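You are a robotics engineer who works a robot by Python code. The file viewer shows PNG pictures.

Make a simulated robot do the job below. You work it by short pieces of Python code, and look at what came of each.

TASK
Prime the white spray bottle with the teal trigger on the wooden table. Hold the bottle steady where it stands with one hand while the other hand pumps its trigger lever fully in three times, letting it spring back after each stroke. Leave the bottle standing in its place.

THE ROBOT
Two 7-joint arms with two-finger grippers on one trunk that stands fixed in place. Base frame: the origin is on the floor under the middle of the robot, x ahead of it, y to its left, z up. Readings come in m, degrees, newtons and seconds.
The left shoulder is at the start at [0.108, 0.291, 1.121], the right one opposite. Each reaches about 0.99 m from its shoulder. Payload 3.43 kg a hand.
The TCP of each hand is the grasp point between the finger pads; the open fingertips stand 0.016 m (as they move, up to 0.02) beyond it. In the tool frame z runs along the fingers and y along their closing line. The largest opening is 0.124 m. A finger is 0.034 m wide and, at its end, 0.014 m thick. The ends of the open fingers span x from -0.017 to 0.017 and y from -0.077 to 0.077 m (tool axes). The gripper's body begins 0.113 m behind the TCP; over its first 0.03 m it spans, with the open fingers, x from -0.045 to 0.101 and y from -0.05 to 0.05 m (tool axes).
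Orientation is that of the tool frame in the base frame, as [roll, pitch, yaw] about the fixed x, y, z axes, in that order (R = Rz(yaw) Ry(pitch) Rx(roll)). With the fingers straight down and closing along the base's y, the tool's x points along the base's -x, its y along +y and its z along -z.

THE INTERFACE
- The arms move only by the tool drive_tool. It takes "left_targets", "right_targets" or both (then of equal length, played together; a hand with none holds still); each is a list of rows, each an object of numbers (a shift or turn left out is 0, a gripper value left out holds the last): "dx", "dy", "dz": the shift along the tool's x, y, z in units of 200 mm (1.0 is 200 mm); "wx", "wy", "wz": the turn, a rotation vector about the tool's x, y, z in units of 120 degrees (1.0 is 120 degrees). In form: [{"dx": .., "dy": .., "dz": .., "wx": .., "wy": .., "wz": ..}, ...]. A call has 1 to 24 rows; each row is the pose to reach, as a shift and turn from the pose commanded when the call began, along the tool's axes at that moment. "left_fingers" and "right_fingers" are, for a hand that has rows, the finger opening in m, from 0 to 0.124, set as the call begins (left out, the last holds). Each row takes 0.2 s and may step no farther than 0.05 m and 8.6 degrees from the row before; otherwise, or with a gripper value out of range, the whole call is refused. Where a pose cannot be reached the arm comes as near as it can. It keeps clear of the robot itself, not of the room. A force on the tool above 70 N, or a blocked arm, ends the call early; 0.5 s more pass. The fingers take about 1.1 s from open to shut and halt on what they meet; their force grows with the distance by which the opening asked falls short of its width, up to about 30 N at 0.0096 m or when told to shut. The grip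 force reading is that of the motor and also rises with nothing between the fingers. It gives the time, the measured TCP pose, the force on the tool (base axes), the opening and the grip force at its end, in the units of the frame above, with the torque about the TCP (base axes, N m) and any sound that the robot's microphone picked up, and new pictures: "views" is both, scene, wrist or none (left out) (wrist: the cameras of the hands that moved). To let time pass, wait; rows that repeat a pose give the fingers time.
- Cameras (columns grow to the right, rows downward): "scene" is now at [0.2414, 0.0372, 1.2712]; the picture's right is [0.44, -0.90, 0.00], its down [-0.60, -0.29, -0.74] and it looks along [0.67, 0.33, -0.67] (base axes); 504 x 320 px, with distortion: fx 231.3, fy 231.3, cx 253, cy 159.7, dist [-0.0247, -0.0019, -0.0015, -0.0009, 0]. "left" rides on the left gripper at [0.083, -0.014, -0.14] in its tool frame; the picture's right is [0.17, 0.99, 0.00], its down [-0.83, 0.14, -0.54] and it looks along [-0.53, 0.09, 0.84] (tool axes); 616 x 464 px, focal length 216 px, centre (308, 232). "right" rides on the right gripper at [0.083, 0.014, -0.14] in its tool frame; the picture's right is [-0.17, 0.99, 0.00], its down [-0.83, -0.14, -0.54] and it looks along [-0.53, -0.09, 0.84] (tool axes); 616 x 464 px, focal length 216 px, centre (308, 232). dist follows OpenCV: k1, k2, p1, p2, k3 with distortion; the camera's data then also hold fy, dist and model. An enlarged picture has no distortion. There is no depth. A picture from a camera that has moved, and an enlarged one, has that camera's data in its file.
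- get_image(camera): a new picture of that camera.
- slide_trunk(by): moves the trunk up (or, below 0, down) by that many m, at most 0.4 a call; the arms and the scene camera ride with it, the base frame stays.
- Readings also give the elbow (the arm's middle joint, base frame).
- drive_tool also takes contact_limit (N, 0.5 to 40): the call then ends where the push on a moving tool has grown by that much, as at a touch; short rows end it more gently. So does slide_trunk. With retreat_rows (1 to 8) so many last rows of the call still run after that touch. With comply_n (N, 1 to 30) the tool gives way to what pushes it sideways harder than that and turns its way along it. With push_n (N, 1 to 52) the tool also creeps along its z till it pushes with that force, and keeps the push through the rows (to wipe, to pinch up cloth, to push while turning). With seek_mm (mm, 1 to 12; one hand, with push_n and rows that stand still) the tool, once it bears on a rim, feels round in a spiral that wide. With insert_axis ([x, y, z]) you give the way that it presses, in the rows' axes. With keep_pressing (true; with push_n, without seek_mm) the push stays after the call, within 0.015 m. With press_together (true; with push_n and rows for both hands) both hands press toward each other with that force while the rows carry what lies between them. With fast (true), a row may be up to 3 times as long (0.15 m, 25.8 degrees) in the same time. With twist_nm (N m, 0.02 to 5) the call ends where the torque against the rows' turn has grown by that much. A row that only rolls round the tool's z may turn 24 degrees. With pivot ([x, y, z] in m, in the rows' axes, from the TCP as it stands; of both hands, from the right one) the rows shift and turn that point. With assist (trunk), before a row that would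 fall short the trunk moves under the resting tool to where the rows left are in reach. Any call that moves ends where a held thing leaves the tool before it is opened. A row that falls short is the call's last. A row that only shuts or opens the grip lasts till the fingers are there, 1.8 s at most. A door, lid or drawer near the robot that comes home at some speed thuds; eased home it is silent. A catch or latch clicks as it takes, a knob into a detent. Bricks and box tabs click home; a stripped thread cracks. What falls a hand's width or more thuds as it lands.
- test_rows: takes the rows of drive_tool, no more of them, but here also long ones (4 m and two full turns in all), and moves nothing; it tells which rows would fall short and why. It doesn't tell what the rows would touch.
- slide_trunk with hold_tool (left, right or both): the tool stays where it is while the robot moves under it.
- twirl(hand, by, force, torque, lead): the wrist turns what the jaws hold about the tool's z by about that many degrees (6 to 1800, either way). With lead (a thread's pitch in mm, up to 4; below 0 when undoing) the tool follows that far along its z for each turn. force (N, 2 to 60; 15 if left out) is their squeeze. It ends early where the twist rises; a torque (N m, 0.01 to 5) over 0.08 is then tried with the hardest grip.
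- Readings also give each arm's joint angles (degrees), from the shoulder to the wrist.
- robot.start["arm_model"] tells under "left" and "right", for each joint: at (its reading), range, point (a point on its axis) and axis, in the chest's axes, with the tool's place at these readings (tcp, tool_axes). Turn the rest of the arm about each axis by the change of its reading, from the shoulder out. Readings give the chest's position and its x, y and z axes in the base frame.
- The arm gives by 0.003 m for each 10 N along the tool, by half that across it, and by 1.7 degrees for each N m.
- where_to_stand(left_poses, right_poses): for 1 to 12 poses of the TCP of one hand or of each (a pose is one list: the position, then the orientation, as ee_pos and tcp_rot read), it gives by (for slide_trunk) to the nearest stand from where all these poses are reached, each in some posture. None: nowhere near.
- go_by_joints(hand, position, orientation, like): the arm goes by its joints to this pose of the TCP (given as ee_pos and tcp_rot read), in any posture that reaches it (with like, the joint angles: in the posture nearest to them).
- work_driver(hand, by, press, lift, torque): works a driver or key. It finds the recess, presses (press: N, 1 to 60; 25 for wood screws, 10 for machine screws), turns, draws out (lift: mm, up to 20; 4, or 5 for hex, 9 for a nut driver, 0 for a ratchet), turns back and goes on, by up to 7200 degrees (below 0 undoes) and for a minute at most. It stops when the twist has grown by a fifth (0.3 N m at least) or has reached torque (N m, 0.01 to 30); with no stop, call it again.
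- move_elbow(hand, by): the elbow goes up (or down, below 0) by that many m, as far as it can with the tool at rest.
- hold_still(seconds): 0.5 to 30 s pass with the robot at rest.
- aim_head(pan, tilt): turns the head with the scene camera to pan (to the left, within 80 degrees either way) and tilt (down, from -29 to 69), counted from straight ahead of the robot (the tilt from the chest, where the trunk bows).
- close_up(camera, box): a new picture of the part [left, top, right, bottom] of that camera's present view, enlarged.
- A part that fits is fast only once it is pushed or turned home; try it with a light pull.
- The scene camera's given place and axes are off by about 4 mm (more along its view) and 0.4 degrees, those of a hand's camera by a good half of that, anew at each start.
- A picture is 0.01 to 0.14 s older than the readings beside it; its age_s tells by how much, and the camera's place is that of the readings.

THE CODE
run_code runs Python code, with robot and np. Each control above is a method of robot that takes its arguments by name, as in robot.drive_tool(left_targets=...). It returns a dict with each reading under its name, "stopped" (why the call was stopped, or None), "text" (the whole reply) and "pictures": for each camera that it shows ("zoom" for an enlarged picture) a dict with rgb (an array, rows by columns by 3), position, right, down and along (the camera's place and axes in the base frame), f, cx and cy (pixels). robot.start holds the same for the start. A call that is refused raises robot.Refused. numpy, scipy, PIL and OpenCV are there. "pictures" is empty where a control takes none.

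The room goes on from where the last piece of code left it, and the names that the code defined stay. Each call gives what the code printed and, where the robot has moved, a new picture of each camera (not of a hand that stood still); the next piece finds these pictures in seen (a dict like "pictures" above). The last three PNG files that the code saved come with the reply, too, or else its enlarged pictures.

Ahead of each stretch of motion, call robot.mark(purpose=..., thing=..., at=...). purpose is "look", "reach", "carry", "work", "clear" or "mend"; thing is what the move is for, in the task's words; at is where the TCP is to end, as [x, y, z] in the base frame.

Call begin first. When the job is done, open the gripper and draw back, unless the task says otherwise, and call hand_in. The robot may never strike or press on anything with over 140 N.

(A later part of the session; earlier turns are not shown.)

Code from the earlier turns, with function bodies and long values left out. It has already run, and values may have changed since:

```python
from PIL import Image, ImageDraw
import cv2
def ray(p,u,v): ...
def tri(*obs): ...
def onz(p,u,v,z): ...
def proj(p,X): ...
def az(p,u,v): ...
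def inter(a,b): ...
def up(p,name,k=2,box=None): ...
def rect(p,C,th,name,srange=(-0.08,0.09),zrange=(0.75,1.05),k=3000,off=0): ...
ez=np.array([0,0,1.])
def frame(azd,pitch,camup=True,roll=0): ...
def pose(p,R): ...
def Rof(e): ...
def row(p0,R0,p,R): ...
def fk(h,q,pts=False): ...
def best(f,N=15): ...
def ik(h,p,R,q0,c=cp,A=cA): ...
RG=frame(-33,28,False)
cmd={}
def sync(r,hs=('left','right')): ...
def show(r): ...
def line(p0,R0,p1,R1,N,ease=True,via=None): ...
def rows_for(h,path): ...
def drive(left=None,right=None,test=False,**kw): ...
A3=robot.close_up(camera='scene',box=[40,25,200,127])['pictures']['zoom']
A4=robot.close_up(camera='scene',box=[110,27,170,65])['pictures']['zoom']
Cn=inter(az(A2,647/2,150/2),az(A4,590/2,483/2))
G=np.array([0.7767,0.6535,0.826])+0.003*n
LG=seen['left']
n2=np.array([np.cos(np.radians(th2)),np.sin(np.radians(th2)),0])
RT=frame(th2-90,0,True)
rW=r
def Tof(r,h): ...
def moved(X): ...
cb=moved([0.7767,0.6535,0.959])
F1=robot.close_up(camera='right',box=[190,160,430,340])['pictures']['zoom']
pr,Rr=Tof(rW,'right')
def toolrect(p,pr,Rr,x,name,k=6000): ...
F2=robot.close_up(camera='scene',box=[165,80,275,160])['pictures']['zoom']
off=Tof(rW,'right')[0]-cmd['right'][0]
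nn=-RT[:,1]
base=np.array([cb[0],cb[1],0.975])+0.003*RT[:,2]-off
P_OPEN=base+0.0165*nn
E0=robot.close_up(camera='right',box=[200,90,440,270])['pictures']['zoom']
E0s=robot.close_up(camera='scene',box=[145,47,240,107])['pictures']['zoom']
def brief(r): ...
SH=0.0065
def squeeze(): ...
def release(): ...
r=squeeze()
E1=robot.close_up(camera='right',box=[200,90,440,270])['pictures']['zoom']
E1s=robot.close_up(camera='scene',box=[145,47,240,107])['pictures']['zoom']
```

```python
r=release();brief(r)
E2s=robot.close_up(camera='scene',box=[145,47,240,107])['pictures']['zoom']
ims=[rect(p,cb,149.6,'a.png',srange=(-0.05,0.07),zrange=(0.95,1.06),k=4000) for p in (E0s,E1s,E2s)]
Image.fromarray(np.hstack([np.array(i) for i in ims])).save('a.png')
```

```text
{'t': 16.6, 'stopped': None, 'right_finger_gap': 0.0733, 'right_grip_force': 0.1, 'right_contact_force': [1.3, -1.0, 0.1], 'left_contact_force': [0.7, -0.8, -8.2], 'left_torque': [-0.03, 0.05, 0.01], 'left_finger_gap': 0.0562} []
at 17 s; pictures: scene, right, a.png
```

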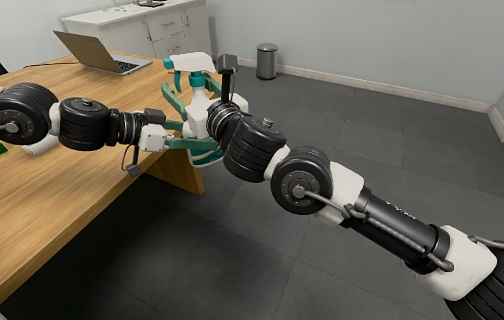

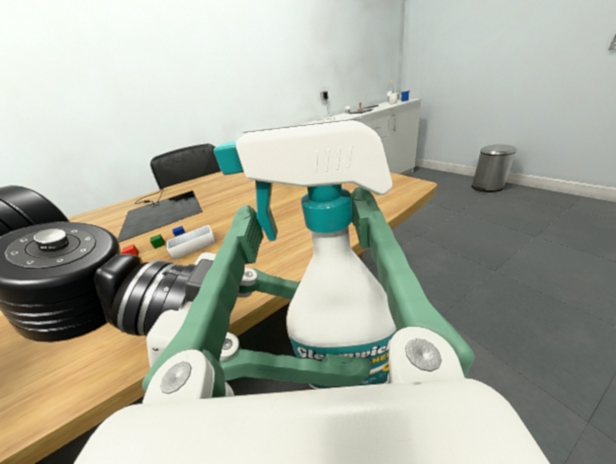

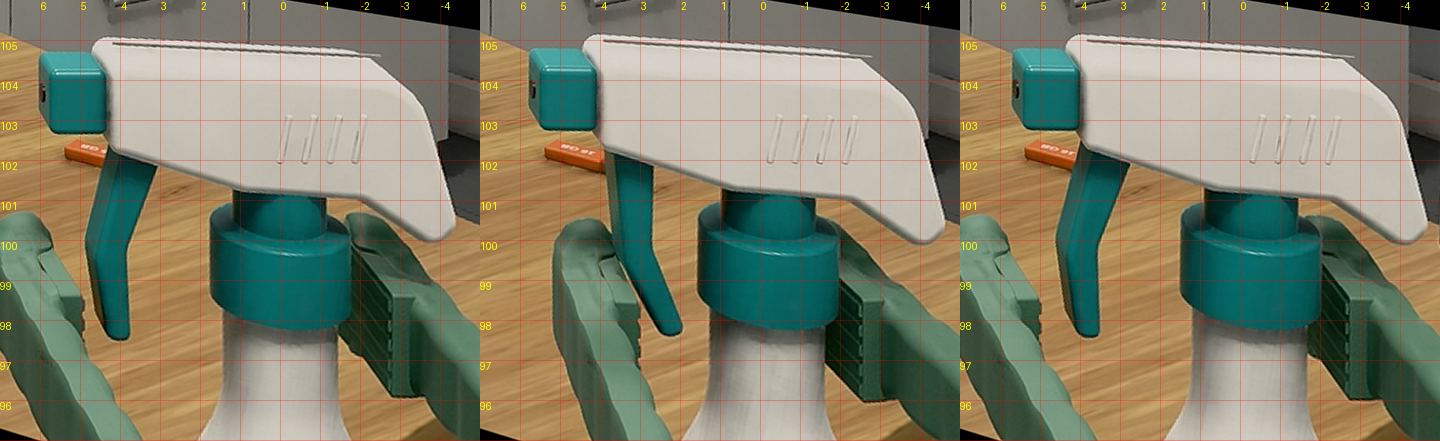

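```python
pics=[]
for k in (2,3):
    r=squeeze();brief(r);pics.append(robot.close_up(camera='scene',box=[145,47,240,107])['pictures']['zoom'])
    ok=(not r['stopped']) and abs(r['right_finger_gap']-0.0449)<0.002 and 'click' in r['text']
    if not ok: print('check stroke',k);break
    r=release();brief(r);pics.append(robot.close_up(camera='scene',box=[145,47,240,107])['pictures']['zoom'])
ims=[rect(p,cb,149.6,'a.png',srange=(-0.05,0.07),zrange=(0.95,1.06),k=3200) for p in pics]
Image.fromarray(np.hstack([np.array(i) for i in ims])).save('a.png')
Lnow=robot.get_image(camera='left')['pictures']['left']
Image.fromarray(np.hstack([LG['rgb'][70:380,200:420],Lnow['rgb'][70:380,200:420]])).resize((1320,930),Image.LANCZOS).save('b.png')
```

```text
{'t': 17.6, 'stopped': None, 'right_finger_gap': 0.0447, 'right_grip_force': 29.3, 'right_contact_force': [1.5, -1.1, 0.4], 'left_contact_force': [-2.6, 0.3, -7.4], 'left_torque': [0.05, -0.1, -0.08], 'left_finger_gap': 0.0562} ['heard: click']
{'t': 18.3, 'stopped': None, 'right_finger_gap': 0.0727, 'right_grip_force': 0.1, 'right_contact_force': [-0.2, -0.6, 0.7], 'left_contact_force': [0.2, 0.0, -8.0], 'left_torque': [0.0, 0.01, -0.04], 'left_finger_gap': 0.0562} []
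{'t': 19.5, 'stopped': None, 'right_finger_gap': 0.0447, 'right_grip_force': 29.6, 'right_contact_force': [2.2, -0.7, -0.1], 'left_contact_force': [-2.6, 1.5, -5.9], 'left_torque': [0.11, -0.06, -0.08], 'left_finger_gap': 0.0562} ['heard: click']
{'t': 20.1, 'stopped': None, 'right_finger_gap': 0.0726, 'right_grip_force': 0.1, 'right_contact_force': [-0.3, 0.1, -0.3], 'left_contact_force': [-0.6, -0.1, -7.0], 'left_torque': [0.01, 0.03, 0.02], 'left_finger_gap': 0.0562} []
at 20 s; pictures: scene, right, a.png, b.png
```

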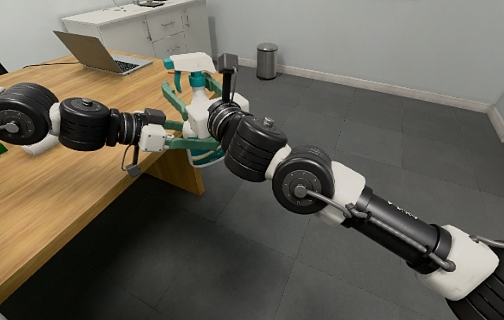

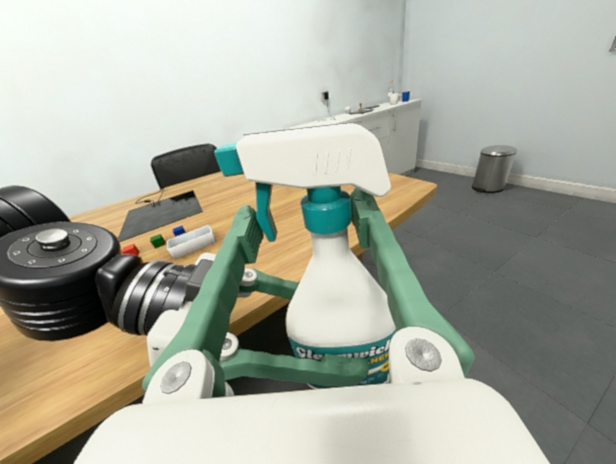

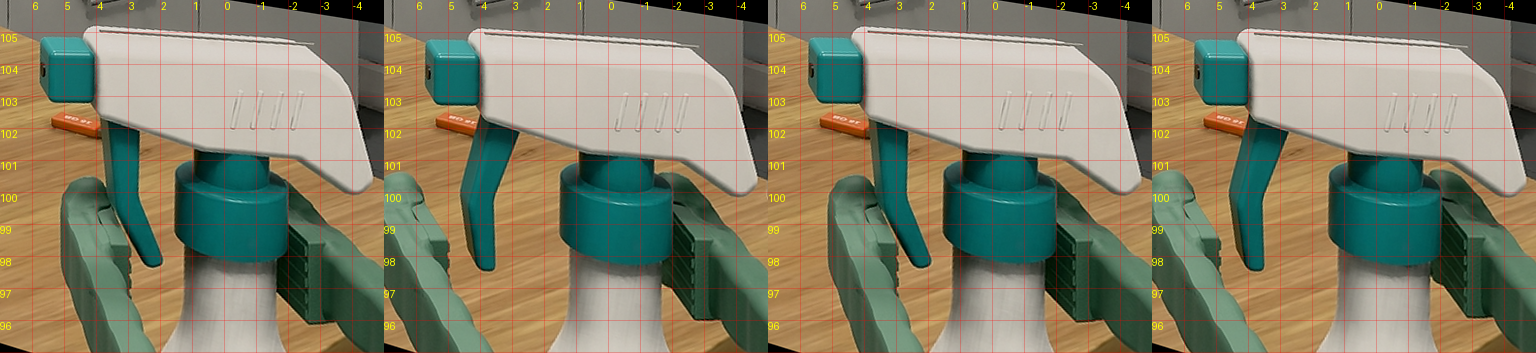

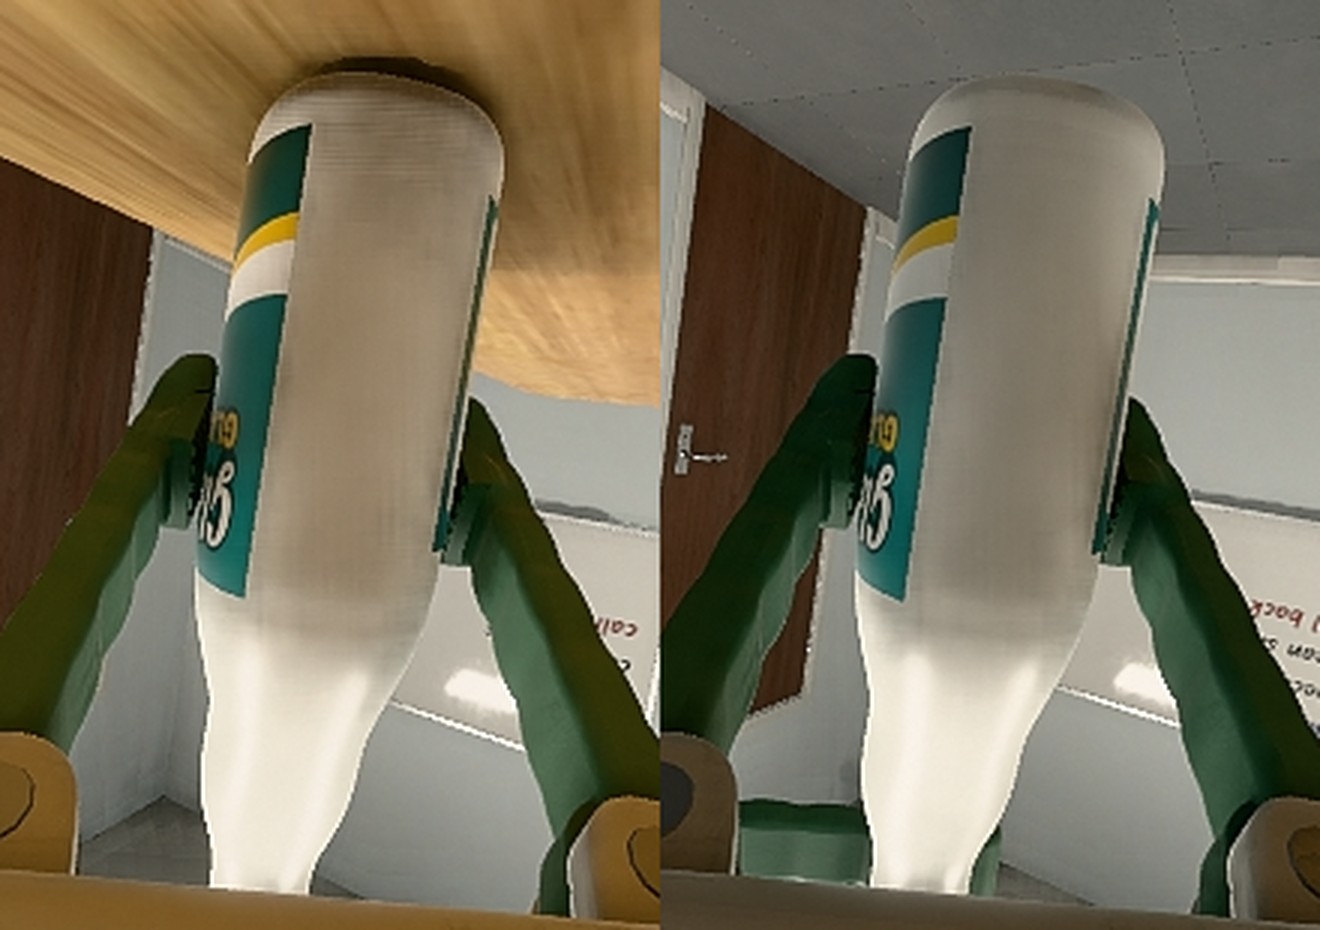

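```python
PB=P_OPEN-0.11*RT[:,2]-0.002*nn
robot.mark(purpose='clear',thing='trigger lever',at=[float(v) for v in PB+off])
r=drive(right=line(*cmd['right'],PB,RT,6),right_fingers=0.085);brief(r)
RG2=frame(-33,27.3,False)
if not r['stopped']:
    lp=line(*cmd['left'],G+ez*0.020+np.array([-0.002,-0.004,0]),RG2,14)+[(G+ez*0.012,RG2),(G+ez*0.006,RG2)]
    t=drive(left=lp,test=True);print(t)
    if 'short' not in t:
        robot.mark(purpose='carry',thing='white spray bottle',at=[float(v) for v in G])
        r=drive(left=lp);brief(r);print(r['left_ee_pos'])
        if not r['stopped']:
            r=drive(left=[(G+ez*z,RG2) for z in (0.003,0.001,-0.001,-0.002)],contact_limit=7);show(r)
```

```text
{'t': 21.7, 'stopped': None, 'right_finger_gap': 0.0848, 'right_grip_force': 0.0, 'right_contact_force': [-0.1, 0.2, 0.2], 'left_contact_force': [0.1, 0.5, -7.4], 'left_torque': [0.02, 0.03, 0.0], 'left_finger_gap': 0.0562} []
every row is in reach
{'t': 26.1, 'stopped': None, 'right_finger_gap': 0.0848, 'right_grip_force': 0.1, 'right_contact_force': [-0.4, -0.4, 0.3], 'left_contact_force': [-0.4, -0.6, -8.1], 'left_torque': [0.01, 0.0, 0.0], 'left_finger_gap': 0.0562} []
[0.7749, 0.6543, 0.8291]
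t: 27.2
left_ee_pos: [0.7739, 0.6544, 0.8239]
left_tcp_rot: [-179.8, 62.5, 147.4]
left_contact_force: [-0.9, -0.2, -2.9]
left_torque: [-0.03, 0.01, -0.02]
left_finger_gap: 0.0562
left_grip_force: 30.0
left_joint angles: [-33.2, 112.5, 35.7, 57.0, 17.0, 44.8, 99.9]
left_elbow: [0.2893, 0.6391, 1.067]
right_ee_pos: [0.5724, 0.2673, 0.9777]
right_tcp_rot: [-175.5, -89.8, 55.5]
right_contact_force: [-0.4, -0.1, -0.5]
right_torque: [0.02, 0.0, -0.07]
right_finger_gap: 0.0848
right_grip_force: 0.1
right_joint angles: [103.1, 4.0, -77.0, 110.0, 1.6, -42.6, -120.3]
right_elbow: [0.4733, -0.2874, 0.8763]
left joints allow a turn about the tool's z of: [340.0, -120.0]
trunk travel left (down, up): [-0.2, 0.39]
chest position: [0.1121, 0.0, 1.0612]
chest axes: [[0.7603, -0.0001, -0.6496], [-0.0001, 1.0, -0.0002], [0.6496, 0.0002, 0.7603]]
head pan, tilt: [26.1, 42.0]
at 27 s; pictures: scene, right, left
```

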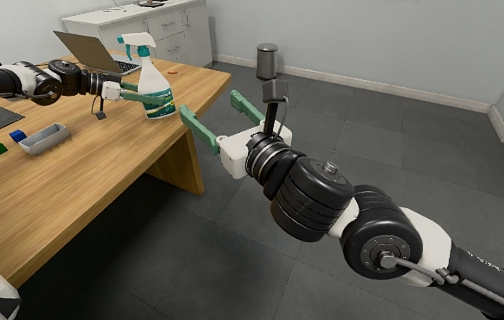

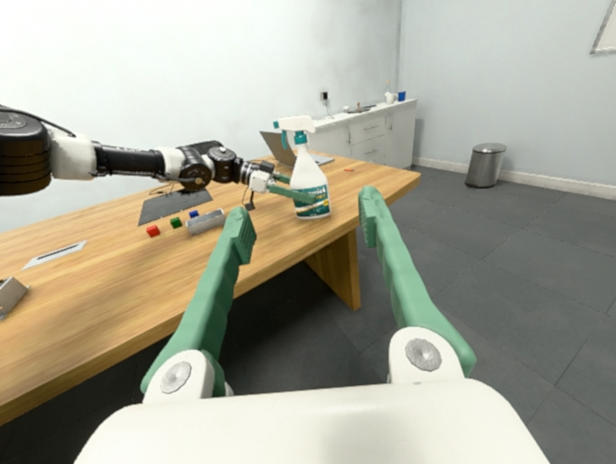

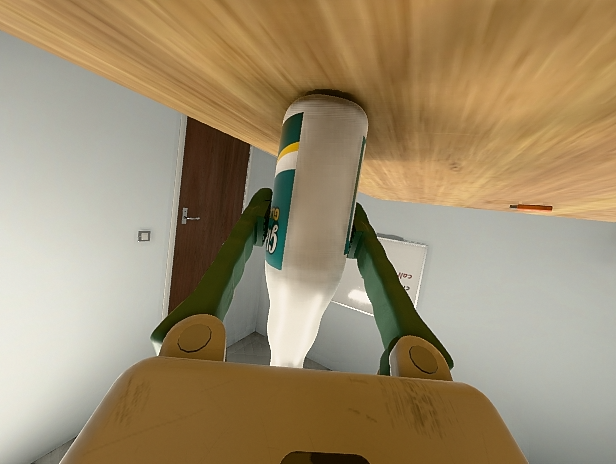

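```python
END=G-0.135*RG[:,2]+ez*0.01
robot.mark(purpose='clear',thing='white spray bottle',at=[float(v) for v in END])
r=drive(left=[cmd['left']],left_fingers=0.10);brief(r)
if r['left_finger_gap']>0.085:
    r=drive(left=line(*cmd['left'],END,RG2,7));show(r)
H=robot.close_up(camera='scene',box=[40,25,200,127])['pictures']['zoom']
Image.fromarray(np.vstack([A3['rgb'],H['rgb']])).resize((1008,1276),Image.LANCZOS).save('a.png')
H2=robot.close_up(camera='scene',box=[110,27,170,65])['pictures']['zoom']
ims=[rect(p,Cn,147,'b.png',srange=(-0.05,0.07),zrange=(0.93,1.04),k=5000) for p in (A4,H2)]
Image.fromarray(np.hstack([np.array(i) for i in ims])).save('b.png')
```

```text
{'t': 29.1, 'stopped': None, 'right_finger_gap': 0.0848, 'right_grip_force': 0.0, 'right_contact_force': [-0.2, -0.2, 0.1], 'left_contact_force': [-0.7, 0.3, 0.3], 'left_torque': [-0.02, -0.03, 0.02], 'left_finger_gap': 0.0995} []
t: 31.1
left_ee_pos: [0.6719, 0.718, 0.8979]
left_tcp_rot: [-179.6, 62.6, 147.5]
left_contact_force: [0.0, 0.2, -0.2]
left_torque: [0.01, -0.01, 0.03]
left_finger_gap: 0.0995
left_grip_force: 0.1
left_joint angles: [13.8, 101.1, 5.3, 65.7, -6.1, 53.6, 83.4]
left_elbow: [0.1902, 0.6697, 1.1022]
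right_ee_pos: [0.5724, 0.2672, 0.9776]
right_tcp_rot: [-170.8, -90.0, 50.9]
right_contact_force: [0.2, -0.7, -0.4]
right_torque: [0.01, 0.02, 0.0]
right_finger_gap: 0.0848
right_grip_force: 0.1
right_joint angles: [103.1, 4.0, -77.0, 110.0, 1.6, -42.6, -120.3]
right_elbow: [0.4712, -0.287, 0.8764]
left joints allow a turn about the tool's z of: [320.0, -110.0]
trunk travel left (down, up): [-0.2, 0.391]
chest position: [0.1115, 0.0002, 1.061]
chest axes: [[0.7603, 0.0, -0.6496], [-0.0001, 1.0, -0.0001], [0.6496, 0.0001, 0.7603]]
head pan, tilt: [26.1, 42.0]
at 31 s; pictures: scene, right, left, a.png, b.png
```

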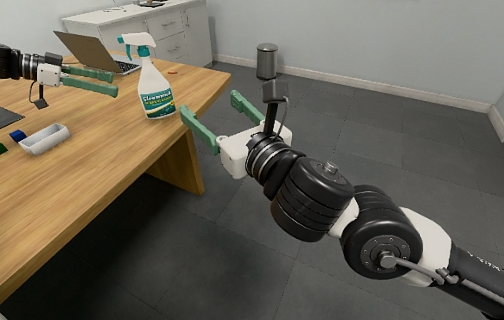

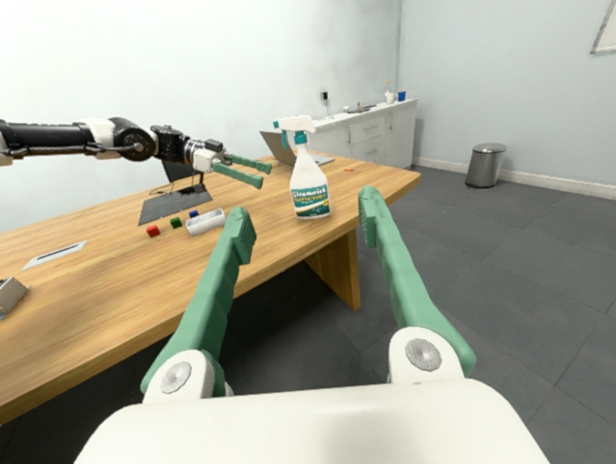

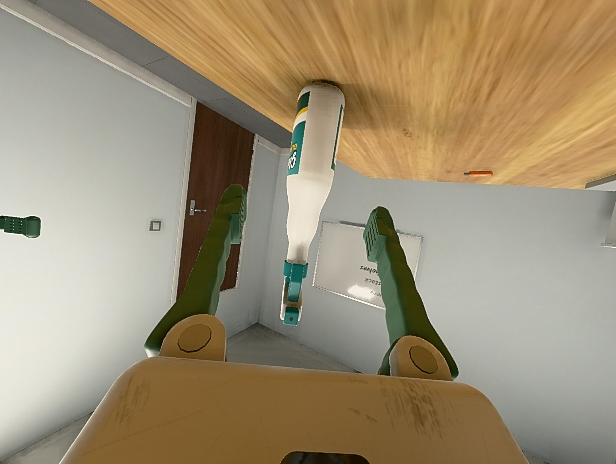

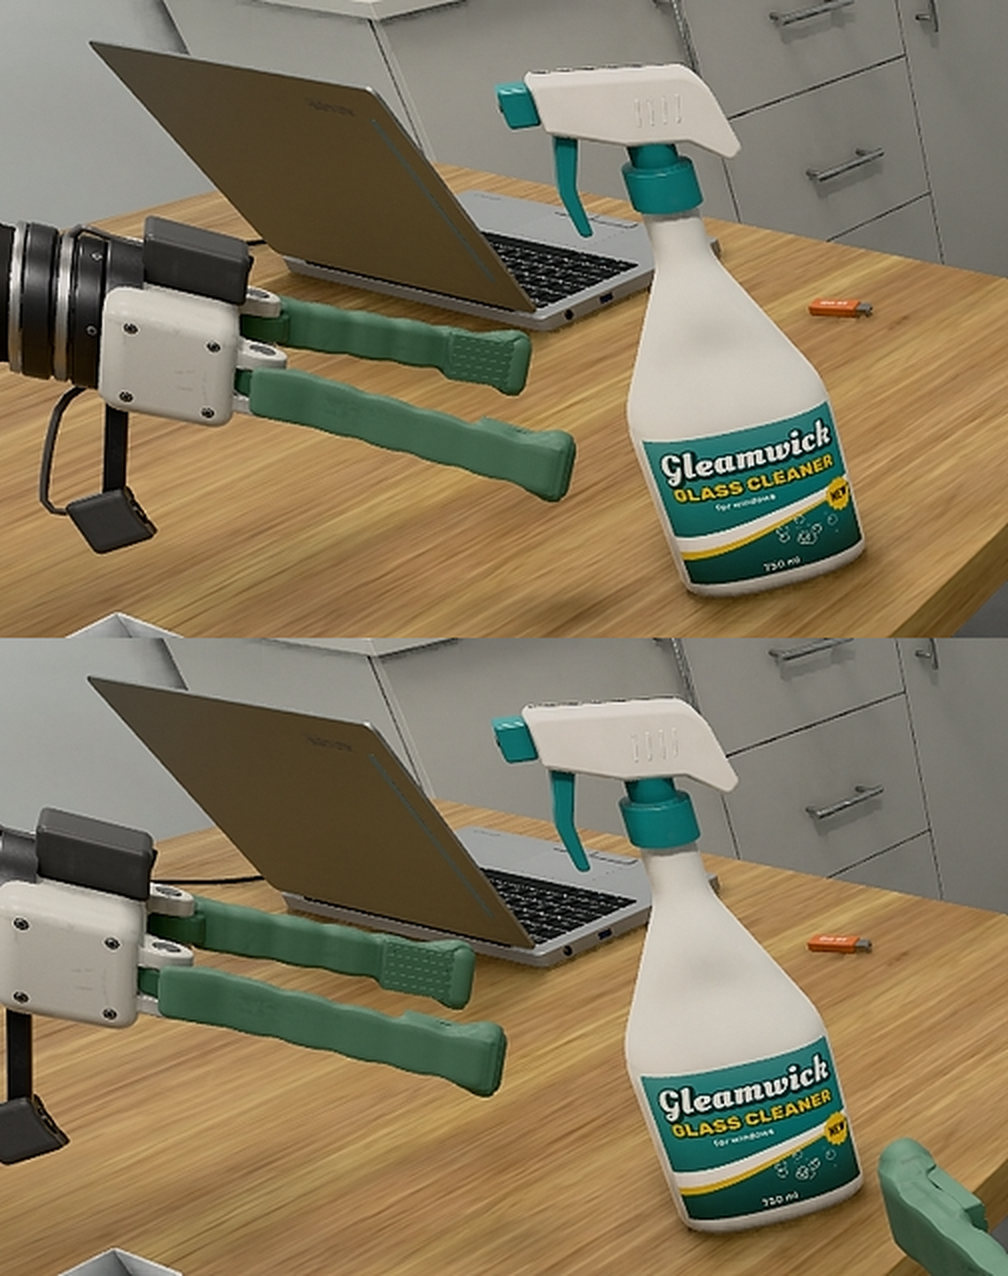

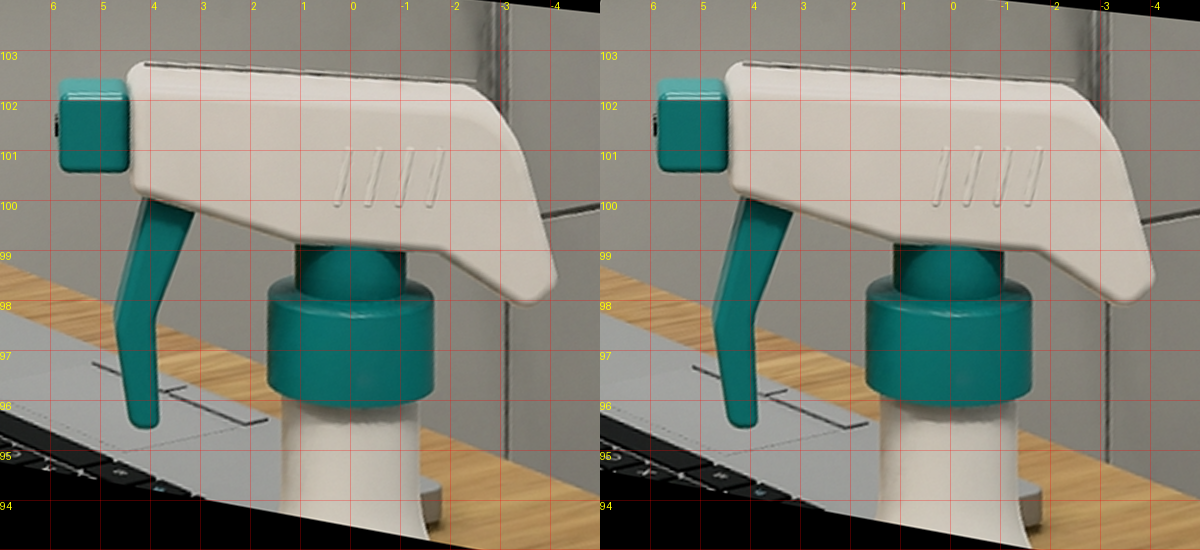

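Request:
hand_in()

```text
Handed in.
```

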